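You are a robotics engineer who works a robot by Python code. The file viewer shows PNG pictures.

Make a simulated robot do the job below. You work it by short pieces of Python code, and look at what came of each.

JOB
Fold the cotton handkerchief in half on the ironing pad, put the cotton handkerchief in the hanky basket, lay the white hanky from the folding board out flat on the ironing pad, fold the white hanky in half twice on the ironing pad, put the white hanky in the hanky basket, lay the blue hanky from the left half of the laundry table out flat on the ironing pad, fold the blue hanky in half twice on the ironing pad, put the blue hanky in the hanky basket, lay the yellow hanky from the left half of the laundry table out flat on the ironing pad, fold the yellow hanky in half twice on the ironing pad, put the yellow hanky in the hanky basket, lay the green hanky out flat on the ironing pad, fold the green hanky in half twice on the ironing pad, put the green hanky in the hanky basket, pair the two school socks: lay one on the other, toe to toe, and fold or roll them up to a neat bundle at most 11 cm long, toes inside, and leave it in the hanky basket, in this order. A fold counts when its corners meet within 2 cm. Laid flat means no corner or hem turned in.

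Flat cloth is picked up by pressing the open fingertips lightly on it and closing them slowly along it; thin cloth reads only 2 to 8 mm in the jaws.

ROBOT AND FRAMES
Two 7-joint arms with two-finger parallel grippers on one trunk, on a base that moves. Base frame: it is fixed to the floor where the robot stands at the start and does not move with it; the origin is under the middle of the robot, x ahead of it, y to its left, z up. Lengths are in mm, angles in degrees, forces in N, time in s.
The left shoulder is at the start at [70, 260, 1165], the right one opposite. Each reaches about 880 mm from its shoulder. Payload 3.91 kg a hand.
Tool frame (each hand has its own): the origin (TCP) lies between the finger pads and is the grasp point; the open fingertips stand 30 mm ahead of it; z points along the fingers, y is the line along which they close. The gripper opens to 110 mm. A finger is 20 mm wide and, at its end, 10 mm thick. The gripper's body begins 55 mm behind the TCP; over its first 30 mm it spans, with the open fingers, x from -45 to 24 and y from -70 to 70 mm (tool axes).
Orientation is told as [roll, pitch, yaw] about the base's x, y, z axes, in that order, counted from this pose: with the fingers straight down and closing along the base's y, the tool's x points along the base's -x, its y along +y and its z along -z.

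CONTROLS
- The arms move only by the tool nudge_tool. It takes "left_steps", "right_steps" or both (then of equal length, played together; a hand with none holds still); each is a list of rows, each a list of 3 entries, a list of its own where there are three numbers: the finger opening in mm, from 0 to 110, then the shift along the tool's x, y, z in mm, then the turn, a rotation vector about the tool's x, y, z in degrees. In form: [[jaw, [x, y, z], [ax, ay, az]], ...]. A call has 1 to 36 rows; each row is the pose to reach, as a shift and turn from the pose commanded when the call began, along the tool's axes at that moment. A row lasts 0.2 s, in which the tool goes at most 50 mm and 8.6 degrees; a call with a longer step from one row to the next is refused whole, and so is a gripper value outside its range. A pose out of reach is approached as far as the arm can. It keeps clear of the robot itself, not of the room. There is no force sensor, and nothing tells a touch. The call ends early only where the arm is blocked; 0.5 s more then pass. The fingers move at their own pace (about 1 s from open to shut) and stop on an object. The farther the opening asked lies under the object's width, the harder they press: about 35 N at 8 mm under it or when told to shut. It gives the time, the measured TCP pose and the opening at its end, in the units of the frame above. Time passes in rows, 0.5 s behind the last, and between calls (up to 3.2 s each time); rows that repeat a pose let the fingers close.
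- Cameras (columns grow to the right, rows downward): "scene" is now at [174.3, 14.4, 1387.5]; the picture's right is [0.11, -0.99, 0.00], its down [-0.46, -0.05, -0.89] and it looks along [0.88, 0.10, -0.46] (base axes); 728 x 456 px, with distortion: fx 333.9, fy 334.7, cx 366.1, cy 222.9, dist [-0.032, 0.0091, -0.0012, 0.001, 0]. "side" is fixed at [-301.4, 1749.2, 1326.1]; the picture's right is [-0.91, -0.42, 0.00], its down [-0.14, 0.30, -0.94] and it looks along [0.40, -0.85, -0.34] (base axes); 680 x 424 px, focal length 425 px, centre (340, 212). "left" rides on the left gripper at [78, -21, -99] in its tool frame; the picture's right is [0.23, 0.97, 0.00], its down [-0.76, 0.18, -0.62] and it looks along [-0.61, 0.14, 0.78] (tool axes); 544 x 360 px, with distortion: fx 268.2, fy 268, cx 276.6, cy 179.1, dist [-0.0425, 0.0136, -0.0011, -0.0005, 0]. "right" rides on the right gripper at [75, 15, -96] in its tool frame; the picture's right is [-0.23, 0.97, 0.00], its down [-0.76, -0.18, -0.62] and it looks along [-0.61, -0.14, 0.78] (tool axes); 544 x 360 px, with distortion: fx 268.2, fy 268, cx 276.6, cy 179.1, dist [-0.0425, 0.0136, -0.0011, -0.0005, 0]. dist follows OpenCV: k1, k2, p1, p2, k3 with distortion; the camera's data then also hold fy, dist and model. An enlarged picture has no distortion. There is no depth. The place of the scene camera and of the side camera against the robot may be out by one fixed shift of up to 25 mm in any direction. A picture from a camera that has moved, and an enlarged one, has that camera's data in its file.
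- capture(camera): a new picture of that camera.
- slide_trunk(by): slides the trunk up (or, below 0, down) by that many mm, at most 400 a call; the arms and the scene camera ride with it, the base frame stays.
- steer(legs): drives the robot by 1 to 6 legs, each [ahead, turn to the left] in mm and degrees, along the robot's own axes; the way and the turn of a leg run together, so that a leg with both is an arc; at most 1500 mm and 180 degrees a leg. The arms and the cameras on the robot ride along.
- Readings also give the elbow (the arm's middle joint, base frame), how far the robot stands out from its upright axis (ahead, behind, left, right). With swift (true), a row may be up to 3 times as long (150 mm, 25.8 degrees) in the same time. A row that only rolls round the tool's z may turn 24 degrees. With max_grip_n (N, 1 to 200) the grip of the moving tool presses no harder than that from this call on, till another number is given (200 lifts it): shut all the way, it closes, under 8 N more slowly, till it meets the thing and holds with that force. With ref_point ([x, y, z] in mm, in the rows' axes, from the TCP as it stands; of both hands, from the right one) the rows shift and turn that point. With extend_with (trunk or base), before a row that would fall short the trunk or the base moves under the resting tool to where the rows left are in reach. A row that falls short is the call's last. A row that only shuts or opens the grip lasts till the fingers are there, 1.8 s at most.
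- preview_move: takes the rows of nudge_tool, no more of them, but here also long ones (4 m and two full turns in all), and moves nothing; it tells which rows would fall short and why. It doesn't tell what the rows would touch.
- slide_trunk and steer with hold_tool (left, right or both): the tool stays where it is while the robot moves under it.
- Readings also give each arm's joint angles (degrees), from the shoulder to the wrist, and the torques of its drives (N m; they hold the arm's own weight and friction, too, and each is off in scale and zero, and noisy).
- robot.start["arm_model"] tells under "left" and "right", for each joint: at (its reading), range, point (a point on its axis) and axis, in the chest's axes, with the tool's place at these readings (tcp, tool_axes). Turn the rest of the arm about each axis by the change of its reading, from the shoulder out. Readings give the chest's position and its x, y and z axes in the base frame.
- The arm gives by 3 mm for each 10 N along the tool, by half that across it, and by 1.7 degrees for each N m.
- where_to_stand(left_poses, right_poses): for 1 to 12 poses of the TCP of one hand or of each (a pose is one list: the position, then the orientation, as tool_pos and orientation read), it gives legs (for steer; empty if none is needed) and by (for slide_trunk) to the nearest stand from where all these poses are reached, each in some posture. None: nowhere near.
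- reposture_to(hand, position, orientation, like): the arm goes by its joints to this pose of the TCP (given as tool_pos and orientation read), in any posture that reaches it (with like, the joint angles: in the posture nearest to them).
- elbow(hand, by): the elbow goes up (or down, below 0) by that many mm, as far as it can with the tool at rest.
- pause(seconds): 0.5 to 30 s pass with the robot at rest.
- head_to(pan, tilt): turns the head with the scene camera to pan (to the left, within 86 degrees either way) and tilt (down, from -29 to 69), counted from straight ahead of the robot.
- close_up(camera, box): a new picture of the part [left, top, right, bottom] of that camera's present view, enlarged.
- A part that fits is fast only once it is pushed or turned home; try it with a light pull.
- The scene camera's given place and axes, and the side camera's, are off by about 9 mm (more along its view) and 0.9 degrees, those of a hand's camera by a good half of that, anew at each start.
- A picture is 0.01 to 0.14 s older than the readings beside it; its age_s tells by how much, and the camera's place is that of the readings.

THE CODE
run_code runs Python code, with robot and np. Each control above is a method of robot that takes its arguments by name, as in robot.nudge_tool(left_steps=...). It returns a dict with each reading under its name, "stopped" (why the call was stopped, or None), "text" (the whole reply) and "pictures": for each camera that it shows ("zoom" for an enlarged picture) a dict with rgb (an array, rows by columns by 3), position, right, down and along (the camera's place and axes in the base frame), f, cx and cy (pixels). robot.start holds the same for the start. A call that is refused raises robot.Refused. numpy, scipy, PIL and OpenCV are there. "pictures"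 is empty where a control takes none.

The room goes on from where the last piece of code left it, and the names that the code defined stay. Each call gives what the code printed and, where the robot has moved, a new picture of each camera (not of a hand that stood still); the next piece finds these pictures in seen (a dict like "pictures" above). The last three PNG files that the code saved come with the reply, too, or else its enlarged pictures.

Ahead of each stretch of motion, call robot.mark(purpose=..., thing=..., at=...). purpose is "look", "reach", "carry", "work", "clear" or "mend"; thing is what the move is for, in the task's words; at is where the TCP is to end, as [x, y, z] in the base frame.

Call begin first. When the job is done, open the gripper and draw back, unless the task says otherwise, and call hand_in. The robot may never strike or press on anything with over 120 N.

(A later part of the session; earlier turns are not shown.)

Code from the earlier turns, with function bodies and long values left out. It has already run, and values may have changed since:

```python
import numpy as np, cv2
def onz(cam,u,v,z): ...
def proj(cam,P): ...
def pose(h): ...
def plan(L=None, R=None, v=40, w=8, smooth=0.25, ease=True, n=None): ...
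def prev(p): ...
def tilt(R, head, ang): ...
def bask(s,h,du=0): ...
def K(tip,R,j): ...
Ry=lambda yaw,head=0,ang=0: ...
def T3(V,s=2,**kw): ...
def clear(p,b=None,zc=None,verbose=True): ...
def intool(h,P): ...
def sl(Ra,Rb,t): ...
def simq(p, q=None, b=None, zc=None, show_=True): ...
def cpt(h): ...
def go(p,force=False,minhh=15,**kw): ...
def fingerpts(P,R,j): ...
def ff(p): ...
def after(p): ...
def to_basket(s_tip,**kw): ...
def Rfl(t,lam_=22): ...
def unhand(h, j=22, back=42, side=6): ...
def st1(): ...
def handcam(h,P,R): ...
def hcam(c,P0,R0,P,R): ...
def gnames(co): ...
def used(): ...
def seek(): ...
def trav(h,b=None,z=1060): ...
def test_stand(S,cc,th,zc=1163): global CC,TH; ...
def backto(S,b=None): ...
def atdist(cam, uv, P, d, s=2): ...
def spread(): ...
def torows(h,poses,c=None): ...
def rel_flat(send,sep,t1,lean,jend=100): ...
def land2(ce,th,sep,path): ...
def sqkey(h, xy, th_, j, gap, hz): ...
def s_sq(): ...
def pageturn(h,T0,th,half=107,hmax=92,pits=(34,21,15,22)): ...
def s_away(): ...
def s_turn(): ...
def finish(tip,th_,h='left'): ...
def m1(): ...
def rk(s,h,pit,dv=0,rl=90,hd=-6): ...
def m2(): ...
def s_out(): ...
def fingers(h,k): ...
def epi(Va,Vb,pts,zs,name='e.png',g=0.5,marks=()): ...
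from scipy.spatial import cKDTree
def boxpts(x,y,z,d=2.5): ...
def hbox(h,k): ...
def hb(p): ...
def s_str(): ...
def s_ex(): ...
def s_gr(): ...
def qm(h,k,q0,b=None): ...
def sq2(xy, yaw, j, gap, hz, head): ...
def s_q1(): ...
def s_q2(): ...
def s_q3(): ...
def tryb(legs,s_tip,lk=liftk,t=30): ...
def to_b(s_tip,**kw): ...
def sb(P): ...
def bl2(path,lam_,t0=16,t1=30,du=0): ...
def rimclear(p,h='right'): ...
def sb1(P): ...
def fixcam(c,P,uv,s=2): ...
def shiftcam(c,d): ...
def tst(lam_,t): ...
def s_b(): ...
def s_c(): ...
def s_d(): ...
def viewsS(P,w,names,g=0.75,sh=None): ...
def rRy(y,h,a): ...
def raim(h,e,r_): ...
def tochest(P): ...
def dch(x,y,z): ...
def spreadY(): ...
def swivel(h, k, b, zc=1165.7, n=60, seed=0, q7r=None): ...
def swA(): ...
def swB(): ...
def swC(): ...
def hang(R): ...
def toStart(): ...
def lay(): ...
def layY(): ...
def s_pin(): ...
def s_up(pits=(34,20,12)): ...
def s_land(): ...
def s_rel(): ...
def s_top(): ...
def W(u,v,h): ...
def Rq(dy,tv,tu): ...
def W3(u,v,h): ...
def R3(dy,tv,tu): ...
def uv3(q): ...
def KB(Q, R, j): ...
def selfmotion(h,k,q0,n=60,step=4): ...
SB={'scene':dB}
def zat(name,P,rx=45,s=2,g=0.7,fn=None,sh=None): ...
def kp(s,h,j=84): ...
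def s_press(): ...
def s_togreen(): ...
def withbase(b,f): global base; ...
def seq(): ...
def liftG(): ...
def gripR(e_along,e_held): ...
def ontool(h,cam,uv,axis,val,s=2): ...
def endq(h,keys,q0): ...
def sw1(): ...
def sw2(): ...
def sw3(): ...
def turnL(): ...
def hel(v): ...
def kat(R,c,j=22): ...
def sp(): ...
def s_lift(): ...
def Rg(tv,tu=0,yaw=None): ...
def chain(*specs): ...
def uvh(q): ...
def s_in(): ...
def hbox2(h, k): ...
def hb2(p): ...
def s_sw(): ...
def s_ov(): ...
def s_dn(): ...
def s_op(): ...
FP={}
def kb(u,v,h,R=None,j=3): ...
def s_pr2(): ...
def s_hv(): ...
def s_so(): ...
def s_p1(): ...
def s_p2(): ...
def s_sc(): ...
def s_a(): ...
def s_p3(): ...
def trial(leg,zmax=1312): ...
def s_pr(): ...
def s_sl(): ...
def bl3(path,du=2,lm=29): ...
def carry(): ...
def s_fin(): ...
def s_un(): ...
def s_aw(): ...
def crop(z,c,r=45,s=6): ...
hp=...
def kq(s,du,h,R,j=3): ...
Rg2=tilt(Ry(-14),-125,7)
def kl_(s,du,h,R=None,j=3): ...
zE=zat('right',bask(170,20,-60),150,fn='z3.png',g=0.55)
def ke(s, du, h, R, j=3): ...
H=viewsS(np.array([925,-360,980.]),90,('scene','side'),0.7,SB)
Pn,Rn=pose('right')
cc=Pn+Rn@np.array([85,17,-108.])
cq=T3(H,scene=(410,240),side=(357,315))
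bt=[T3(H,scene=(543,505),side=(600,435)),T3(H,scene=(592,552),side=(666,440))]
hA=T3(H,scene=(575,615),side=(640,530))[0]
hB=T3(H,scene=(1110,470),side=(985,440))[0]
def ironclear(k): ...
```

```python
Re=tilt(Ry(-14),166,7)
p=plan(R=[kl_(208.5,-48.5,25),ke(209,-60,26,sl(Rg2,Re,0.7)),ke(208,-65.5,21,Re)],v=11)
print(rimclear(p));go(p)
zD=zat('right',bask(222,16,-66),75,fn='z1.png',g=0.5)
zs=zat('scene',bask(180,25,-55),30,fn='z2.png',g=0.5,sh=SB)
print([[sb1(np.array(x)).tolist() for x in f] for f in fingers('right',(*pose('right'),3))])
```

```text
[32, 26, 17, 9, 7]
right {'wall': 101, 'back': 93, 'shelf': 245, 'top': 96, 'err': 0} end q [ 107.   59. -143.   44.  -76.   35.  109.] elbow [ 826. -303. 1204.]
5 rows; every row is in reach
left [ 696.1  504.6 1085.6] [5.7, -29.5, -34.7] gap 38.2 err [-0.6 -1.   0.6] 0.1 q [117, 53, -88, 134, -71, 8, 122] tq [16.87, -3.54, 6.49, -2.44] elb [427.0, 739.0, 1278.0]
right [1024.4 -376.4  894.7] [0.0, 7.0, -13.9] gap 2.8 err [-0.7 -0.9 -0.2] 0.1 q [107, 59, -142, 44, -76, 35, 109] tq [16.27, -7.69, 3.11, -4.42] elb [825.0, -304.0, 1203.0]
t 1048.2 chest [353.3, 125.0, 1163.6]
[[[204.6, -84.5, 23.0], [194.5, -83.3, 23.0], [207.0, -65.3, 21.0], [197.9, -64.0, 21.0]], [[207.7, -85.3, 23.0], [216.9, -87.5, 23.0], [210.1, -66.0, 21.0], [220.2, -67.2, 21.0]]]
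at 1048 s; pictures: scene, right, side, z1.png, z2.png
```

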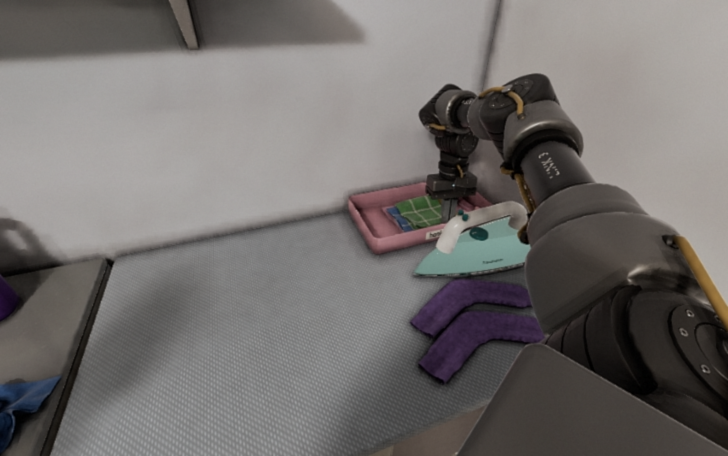

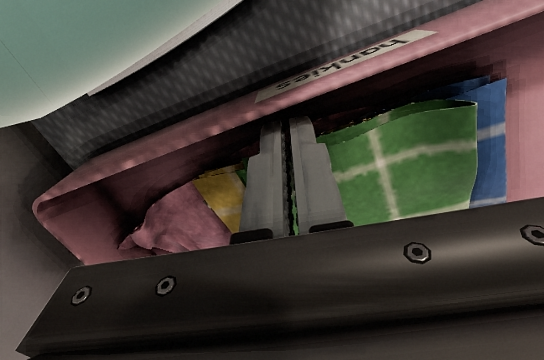

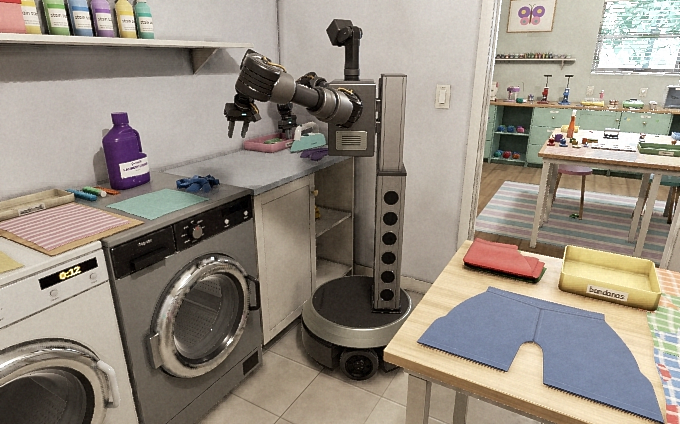

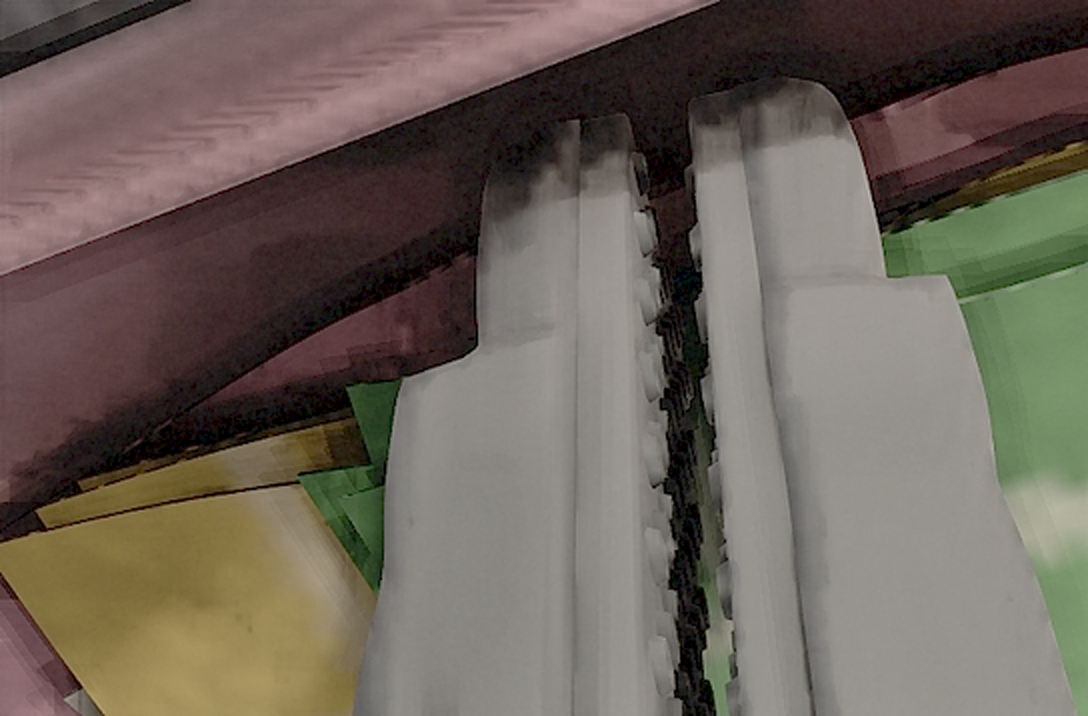

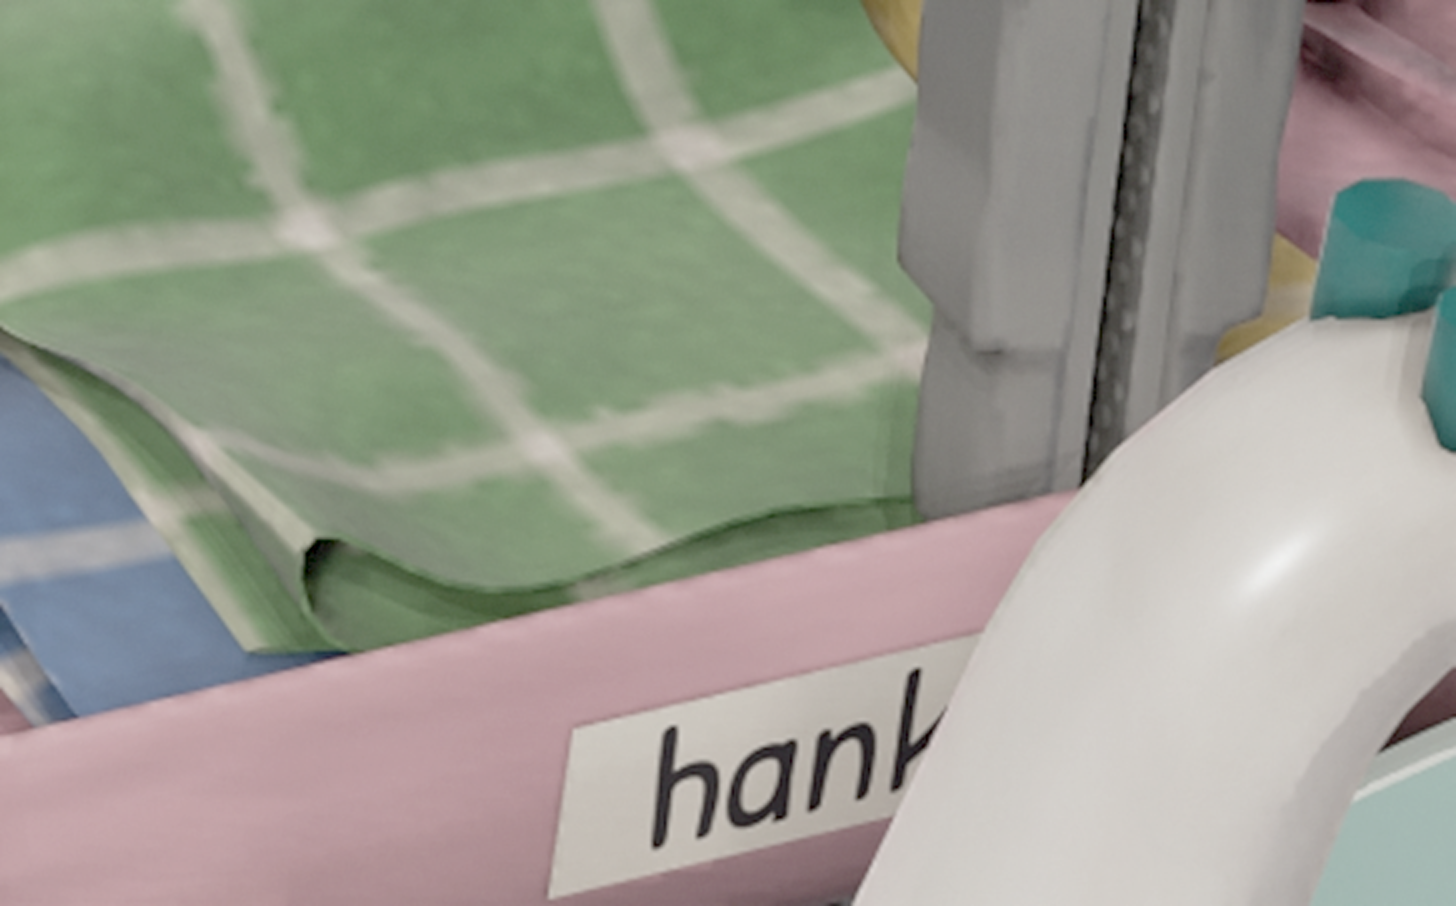

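```python
print([sb1(onz(zD,u/2,v/2,843+h)).tolist() for u,v,h in[(885,235,17),(1088,172,18),(960,303,20),(346,384,12.5),(298,474,12),(343,495,18)]])
p={'right':[ke(208,-65.3,17,Re),ke(208.5,-65.2,13.5,Re),ke(210.5,-64.8,12.3,Re),ke(213.5,-64.2,12.3,Re),ke(216.5,-63.6,12.3,Re)]}
go(p)
zF=zat('right',bask(222,16,-66),75,fn='z1.png',g=0.5)
zs=zat('scene',bask(180,25,-55),30,fn='z2.png',g=0.5,sh=SB)
```

```text
[[194.3, -67.2, 17.0], [179.2, -67.0, 18.0], [190.7, -61.4, 20.0], [238.7, -68.7, 12.5], [246.3, -62.4, 12.0], [241.3, -62.1, 18.0]]
right {'wall': 93, 'back': 99, 'shelf': 260, 'top': 91, 'err': 0} end q [ 105.   58. -143.   41.  -75.   38.  108.] elbow [ 830. -299. 1195.]
5 rows; every row is in reach
left [ 695.9  504.6 1085.7] [5.7, -29.6, -34.7] gap 38.2 err [-0.8 -1.   0.7] 0.1 q [117, 53, -88, 134, -71, 8, 122] tq [16.7, -3.76, 7.56, -1.77] elb [427.0, 739.0, 1278.0]
right [1025.3 -385.   886.1] [-0.1, 7.0, -13.9] gap 2.8 err [-1.  -0.8 -0.1] 0.1 q [105, 58, -143, 41, -75, 37, 108] tq [16.25, -6.68, 2.49, -4.75] elb [830.0, -300.0, 1194.9]
t 1049.4 chest [353.1, 125.0, 1163.6]
at 1050 s; pictures: scene, right, side, z1.png, z2.png
```

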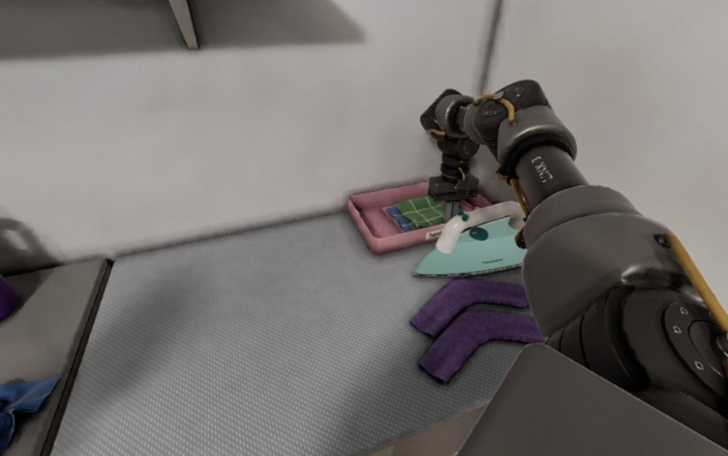

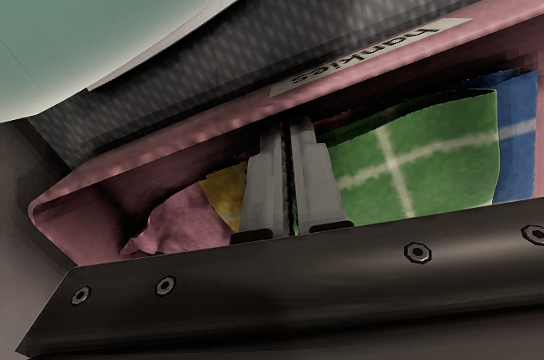

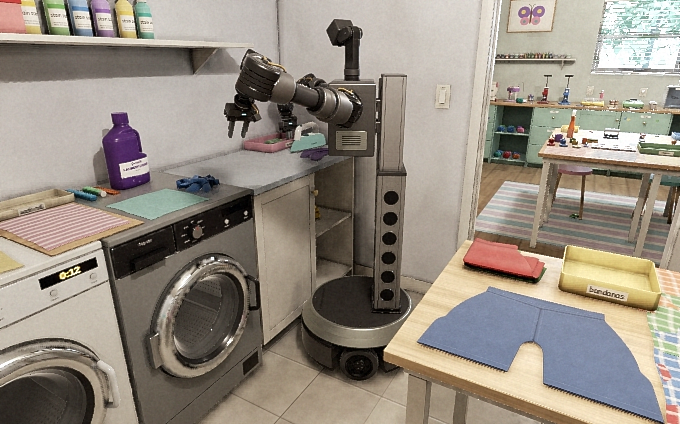

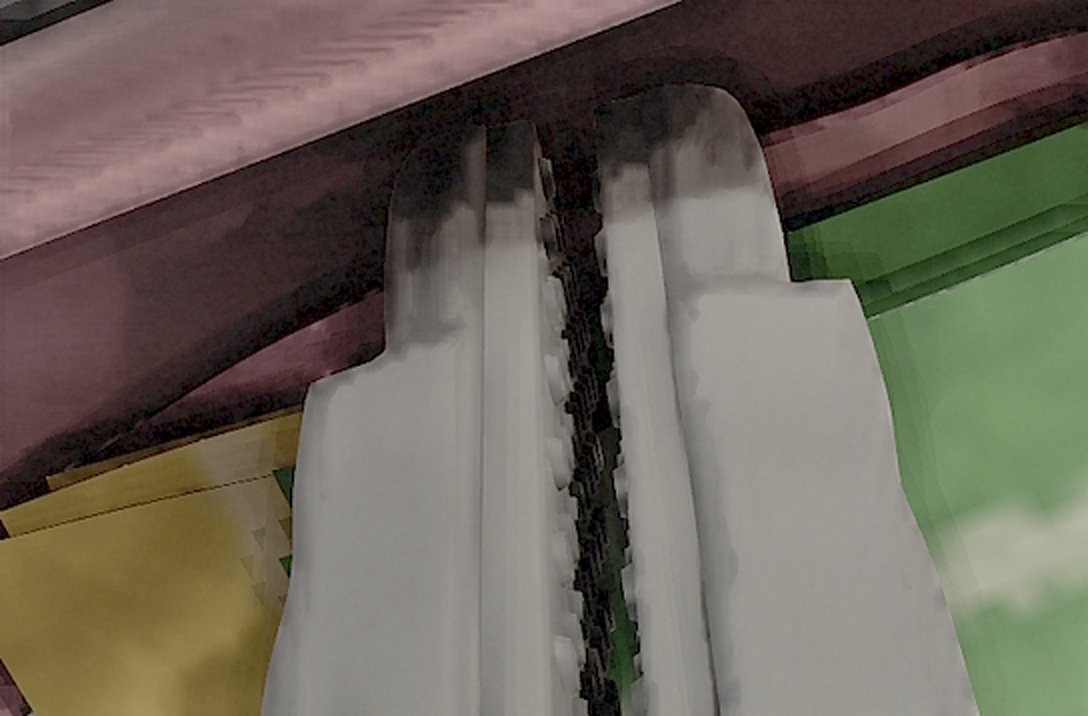

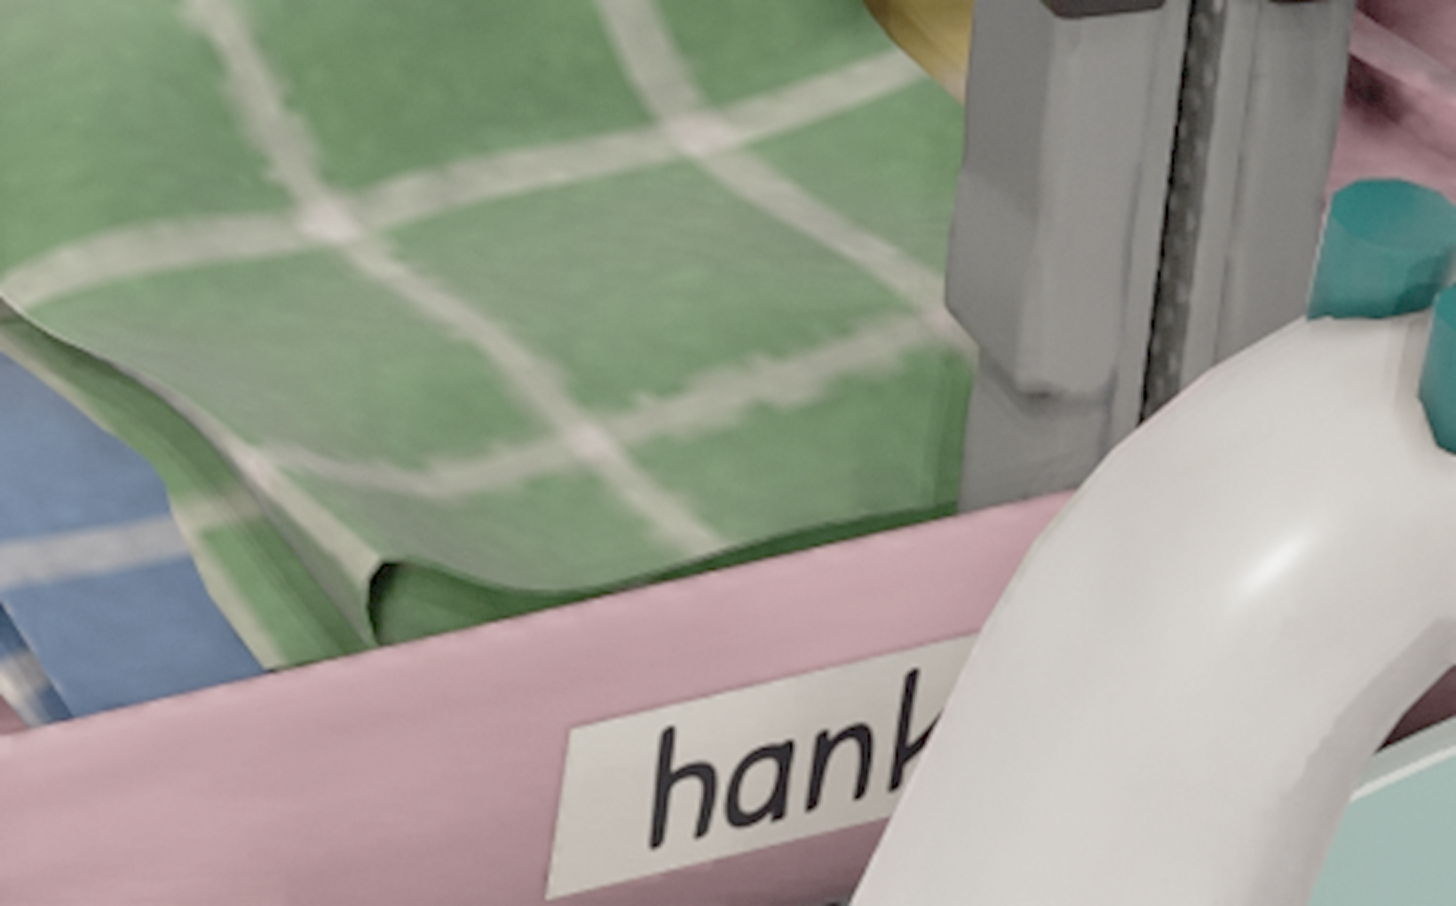

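```python
p=plan(R=[ke(216.5,-63.6,24,Re),ke(200,-58,55,sl(Re,Rg2,0.7)),kl_(165,-58,85,sl(Rg2,tilt(Ry(10),-70,27),0.25))],v=20)
print(rimclear(p),[ironclear(k) for k in p['right']]);simq(p)
robot.mark(purpose='clear',thing='green hanky (folded)',at=[float(x) for x in p['right'][-1][0].round(0)])
go(p)
zA=zat('right',bask(236,16,-64),46,fn='z1.png',g=0.55)
zE=zat('right',bask(180,20,-60),110,fn='z3.png',g=0.55)
zs=zat('scene',bask(180,25,-55),30,fn='z2.png',g=0.5,sh=SB)
```

```text
[9, 13, 16, 24, 34, 41, 44] [np.float64(41.8), np.float64(46.4), np.float64(53.6), np.float64(61.4), np.float64(70.4), np.float64(78.6), np.float64(82.4)]
   right margin [50, 81, 3, 39, 1, 77, 53] err 0.5
right {'wall': 93, 'back': 98, 'shelf': 182, 'top': 101, 'err': 0} end q [ 120.   58. -139.   63.  -83.   14.  119.] elbow [ 815. -304. 1253.]
7 rows; every row is in reach
left [ 695.9  504.7 1085.6] [5.7, -29.6, -34.7] gap 38.2 err [-0.8 -0.9  0.6] 0.1 q [117, 53, -88, 134, -71, 8, 122] tq [15.91, -3.24, 6.59, -2.81] elb [427.0, 739.0, 1278.0]
right [1042.3 -329.7  960.2] [-11.1, 0.0, -8.3] gap 2.8 err [-0.2 -0.8  0.7] 0.3 q [120, 58, -137, 63, -84, 14, 119] tq [16.51, -11.03, 4.9, -3.33] elb [815.0, -305.0, 1251.0]
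t 1051.4 chest [353.0, 125.2, 1163.6]
at 1051 s; pictures: scene, right, side, z1.png, z3.png, z2.png
```

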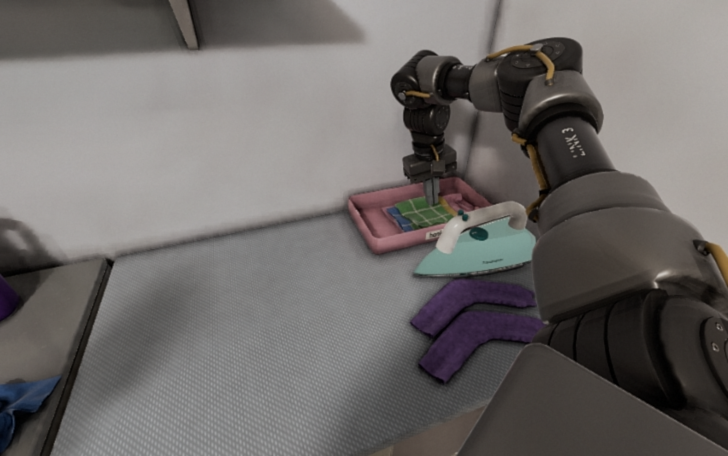

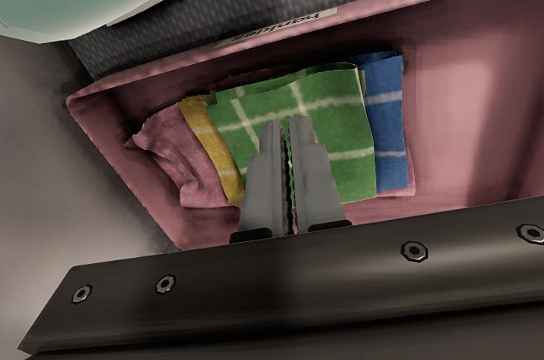

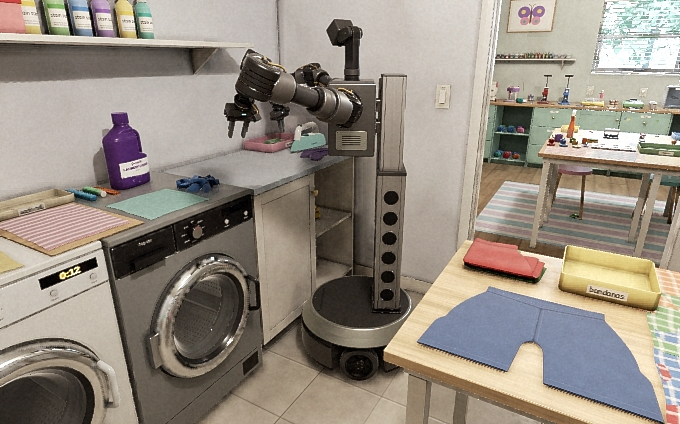

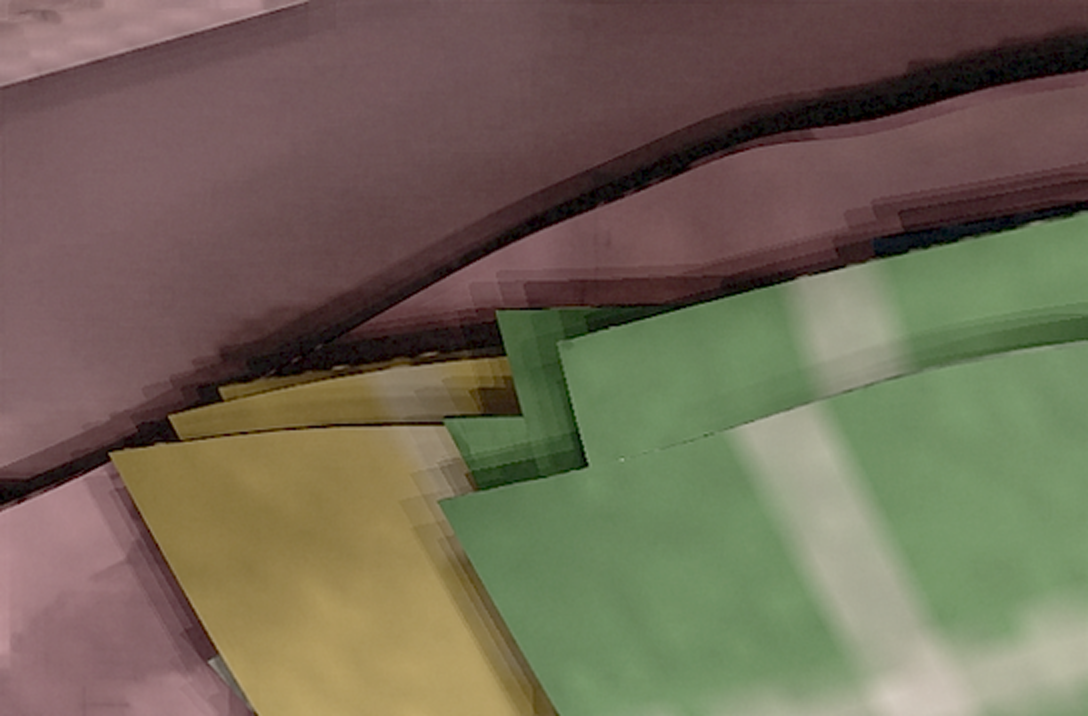

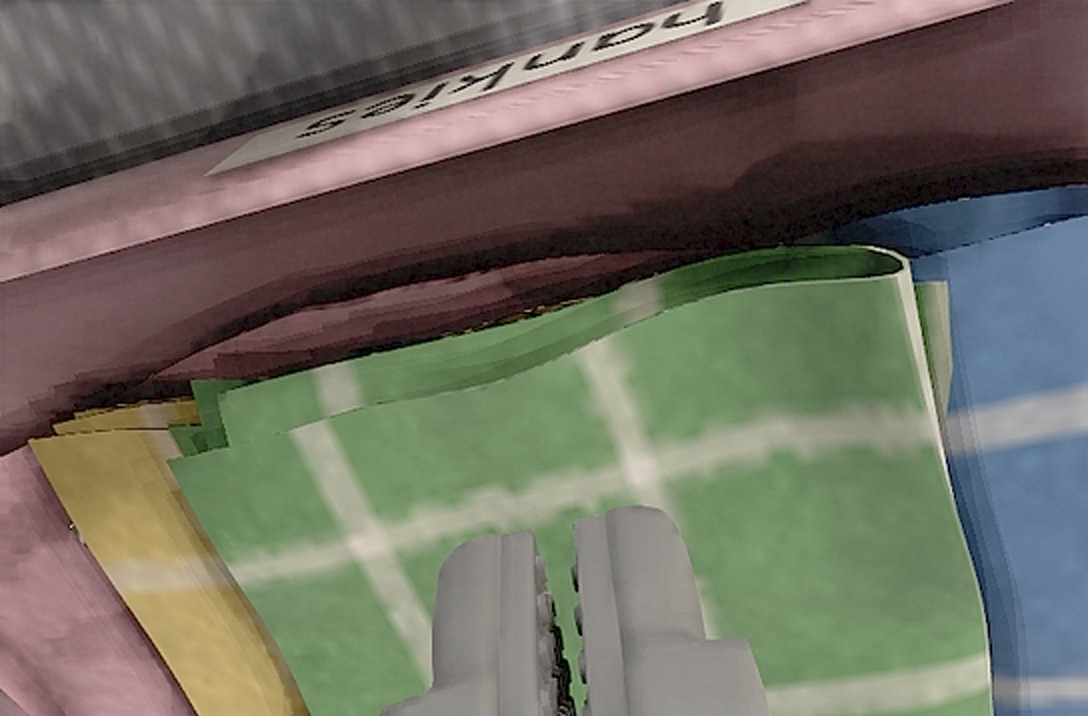

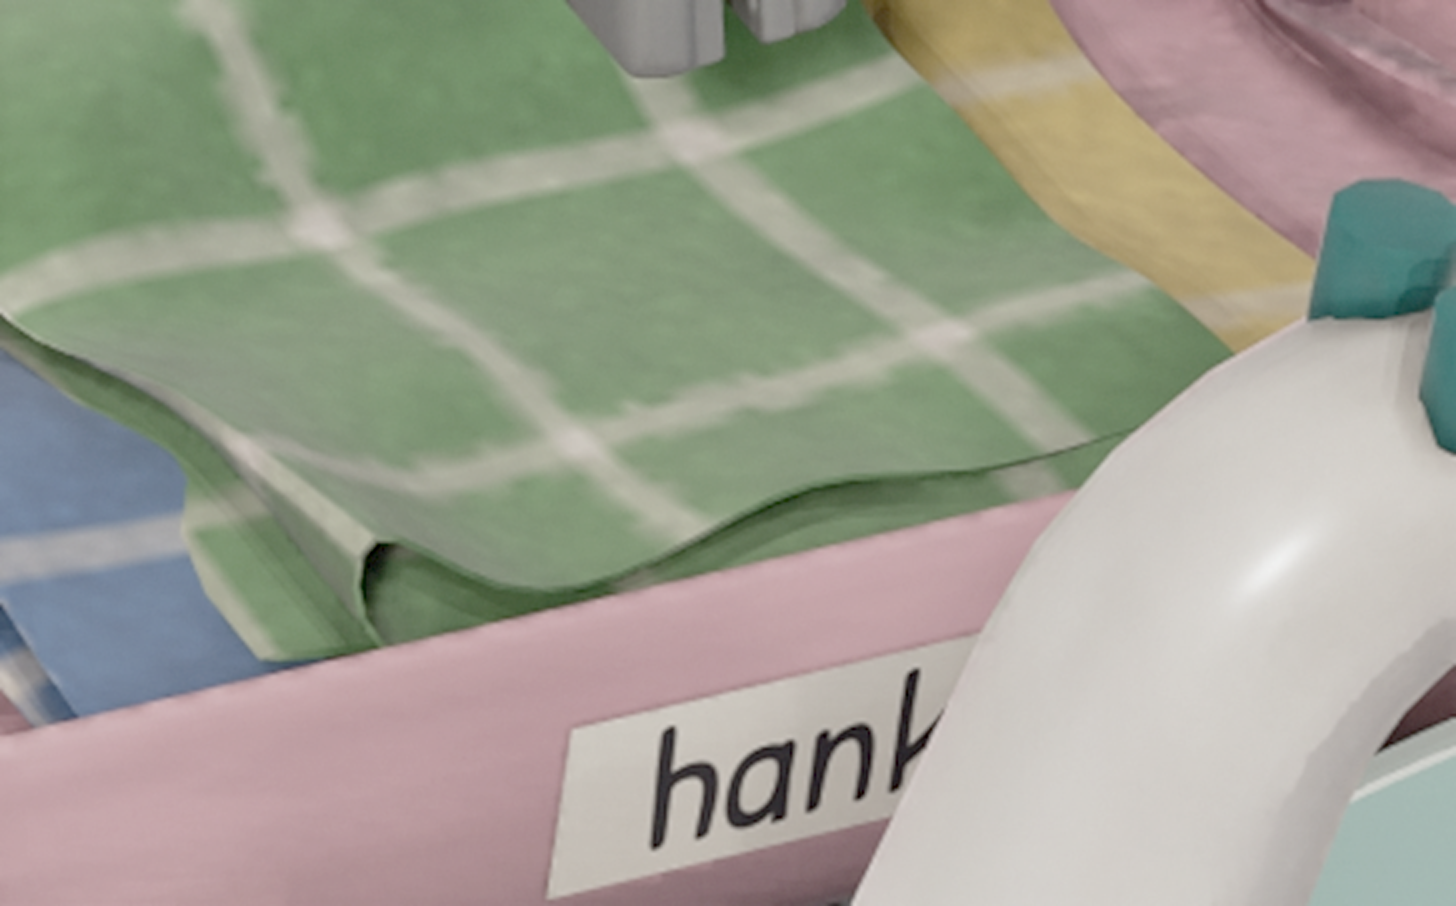

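```python
Q=np.array([onz(zA,u/2,v/2,843+h) for u,v,h in[(443,418,12),(440,501,18),(496,310,12.5),(558,342,16)]]);print([sb1(q).tolist() for q in Q]);print(np.linalg.norm(Q[:,None]-Q[None],axis=2).round(1))
G={'scene':zs,'right':zE}
for nm,a,b in[('upper crease top',(375,543),(900,275)),('upper crease',(361,560),(908,264)),('loop low',(365,615),(875,247)),('lower crease',(258,657),(946,282)),('stripe end top',(690,530),(598,340)),('stripe crease',(240,440),(938,420))]:
    q,e=T3(G,scene=a,right=b);FP[nm]=q;print(nm,sb1(q),e)
print(np.linalg.norm(FP['upper crease']-FP['lower crease']))
```

```text
[[247.7, -61.2, 12.0], [247.2, -57.6, 18.0], [239.9, -67.8, 12.5], [234.5, -65.8, 16.0]]
[[ 0.   7.  10.2 14.5]
 [ 7.   0.  13.6 15.2]
 [10.2 13.6  0.   6.7]
 [14.5 15.2  6.7  0. ]]
upper crease top [128.5 -66.7  36. ] [0.6, 0.6]
upper crease [127.2 -67.   34.2] [0.9, 0.9]
loop low [130.1 -66.5  25.7] [2.0, 2.0]
lower crease [122.4 -57.4  16.2] [0.9, 0.9]
stripe end top [169.1 -63.4  25.4] [0.9, 0.9]
stripe crease [125.  -45.7  35.1] [1.6, 1.6]
20.97617696340303
at 1051 s; pictures: none, as the robot has not moved
```

```python
Rc_=tilt(Ry(-10),-100,6)
Rout=tilt(Ry(10),-70,25)
def s_c1(): return plan(R=[kl_(138,-60,52,Rc_),kl_(132,-60,34,Rc_),kl_(130,-59,20,Rc_),kl_(129.5,-58.5,7.5,Rc_)],v=14,smooth=0.15)
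def s_c2(): k=kl_(129.5,-58.5,7.5,Rc_);return {'right':[k,k]}
def s_c3(): return plan(R=[kl_(129.5,-58.5,36,Rc_),kl_(105,-62,88,sl(Rc_,Rout,0.3))],v=24)
p=chain(s_c1,s_c2,s_c3);print(rimclear(p),min(ironclear(k) for k in p['right']));simq(p)
robot.mark(purpose='mend',thing='green hanky: press the folded corner flat',at=[float(x) for x in s_c2()['right'][-1][0].round(0)])
go(p)
zA=zat('right',bask(238,16,-64),46,fn='z1.png',g=0.55)
zE=zat('right',bask(130,20,-60),50,fn='z3.png',g=0.55)
zs=zat('scene',bask(165,25,-55),30,fn='z2.png',g=0.5,sh=SB)
```

```text
[40, 33, 27, 24, 24, 21, 22, 22, 22, 22, 22, 25, 29, 39, 44] 31.1
   right margin [50, 80, 10, 62, 1, 100, 44] err 0.3
right {'wall': 160, 'back': 114, 'shelf': 139, 'top': 85, 'err': 0} end q [ 120.   57. -133.   75.  -83.   10.  128.] elbow [ 818. -298. 1258.]
15 rows; every row is in reach
left [ 695.9  504.5 1085.7] [5.7, -29.6, -34.7] gap 38.2 err [-0.8 -1.1  0.7] 0.1 q [116, 53, -88, 134, -71, 8, 122] tq [16.65, -3.28, 7.61, -2.45] elb [427.0, 739.0, 1278.0]
right [1041.3 -269.8  963.1] [-11.1, -1.8, -4.1] gap 2.8 err [-0.7 -1.2  0.3] 0.4 q [120, 57, -132, 74, -84, 10, 128] tq [17.06, -9.88, 6.04, -3.17] elb [817.0, -300.0, 1257.0]
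t 1054.7 chest [353.1, 124.9, 1163.9]
at 1055 s; pictures: scene, right, side, z1.png, z3.png, z2.png
```

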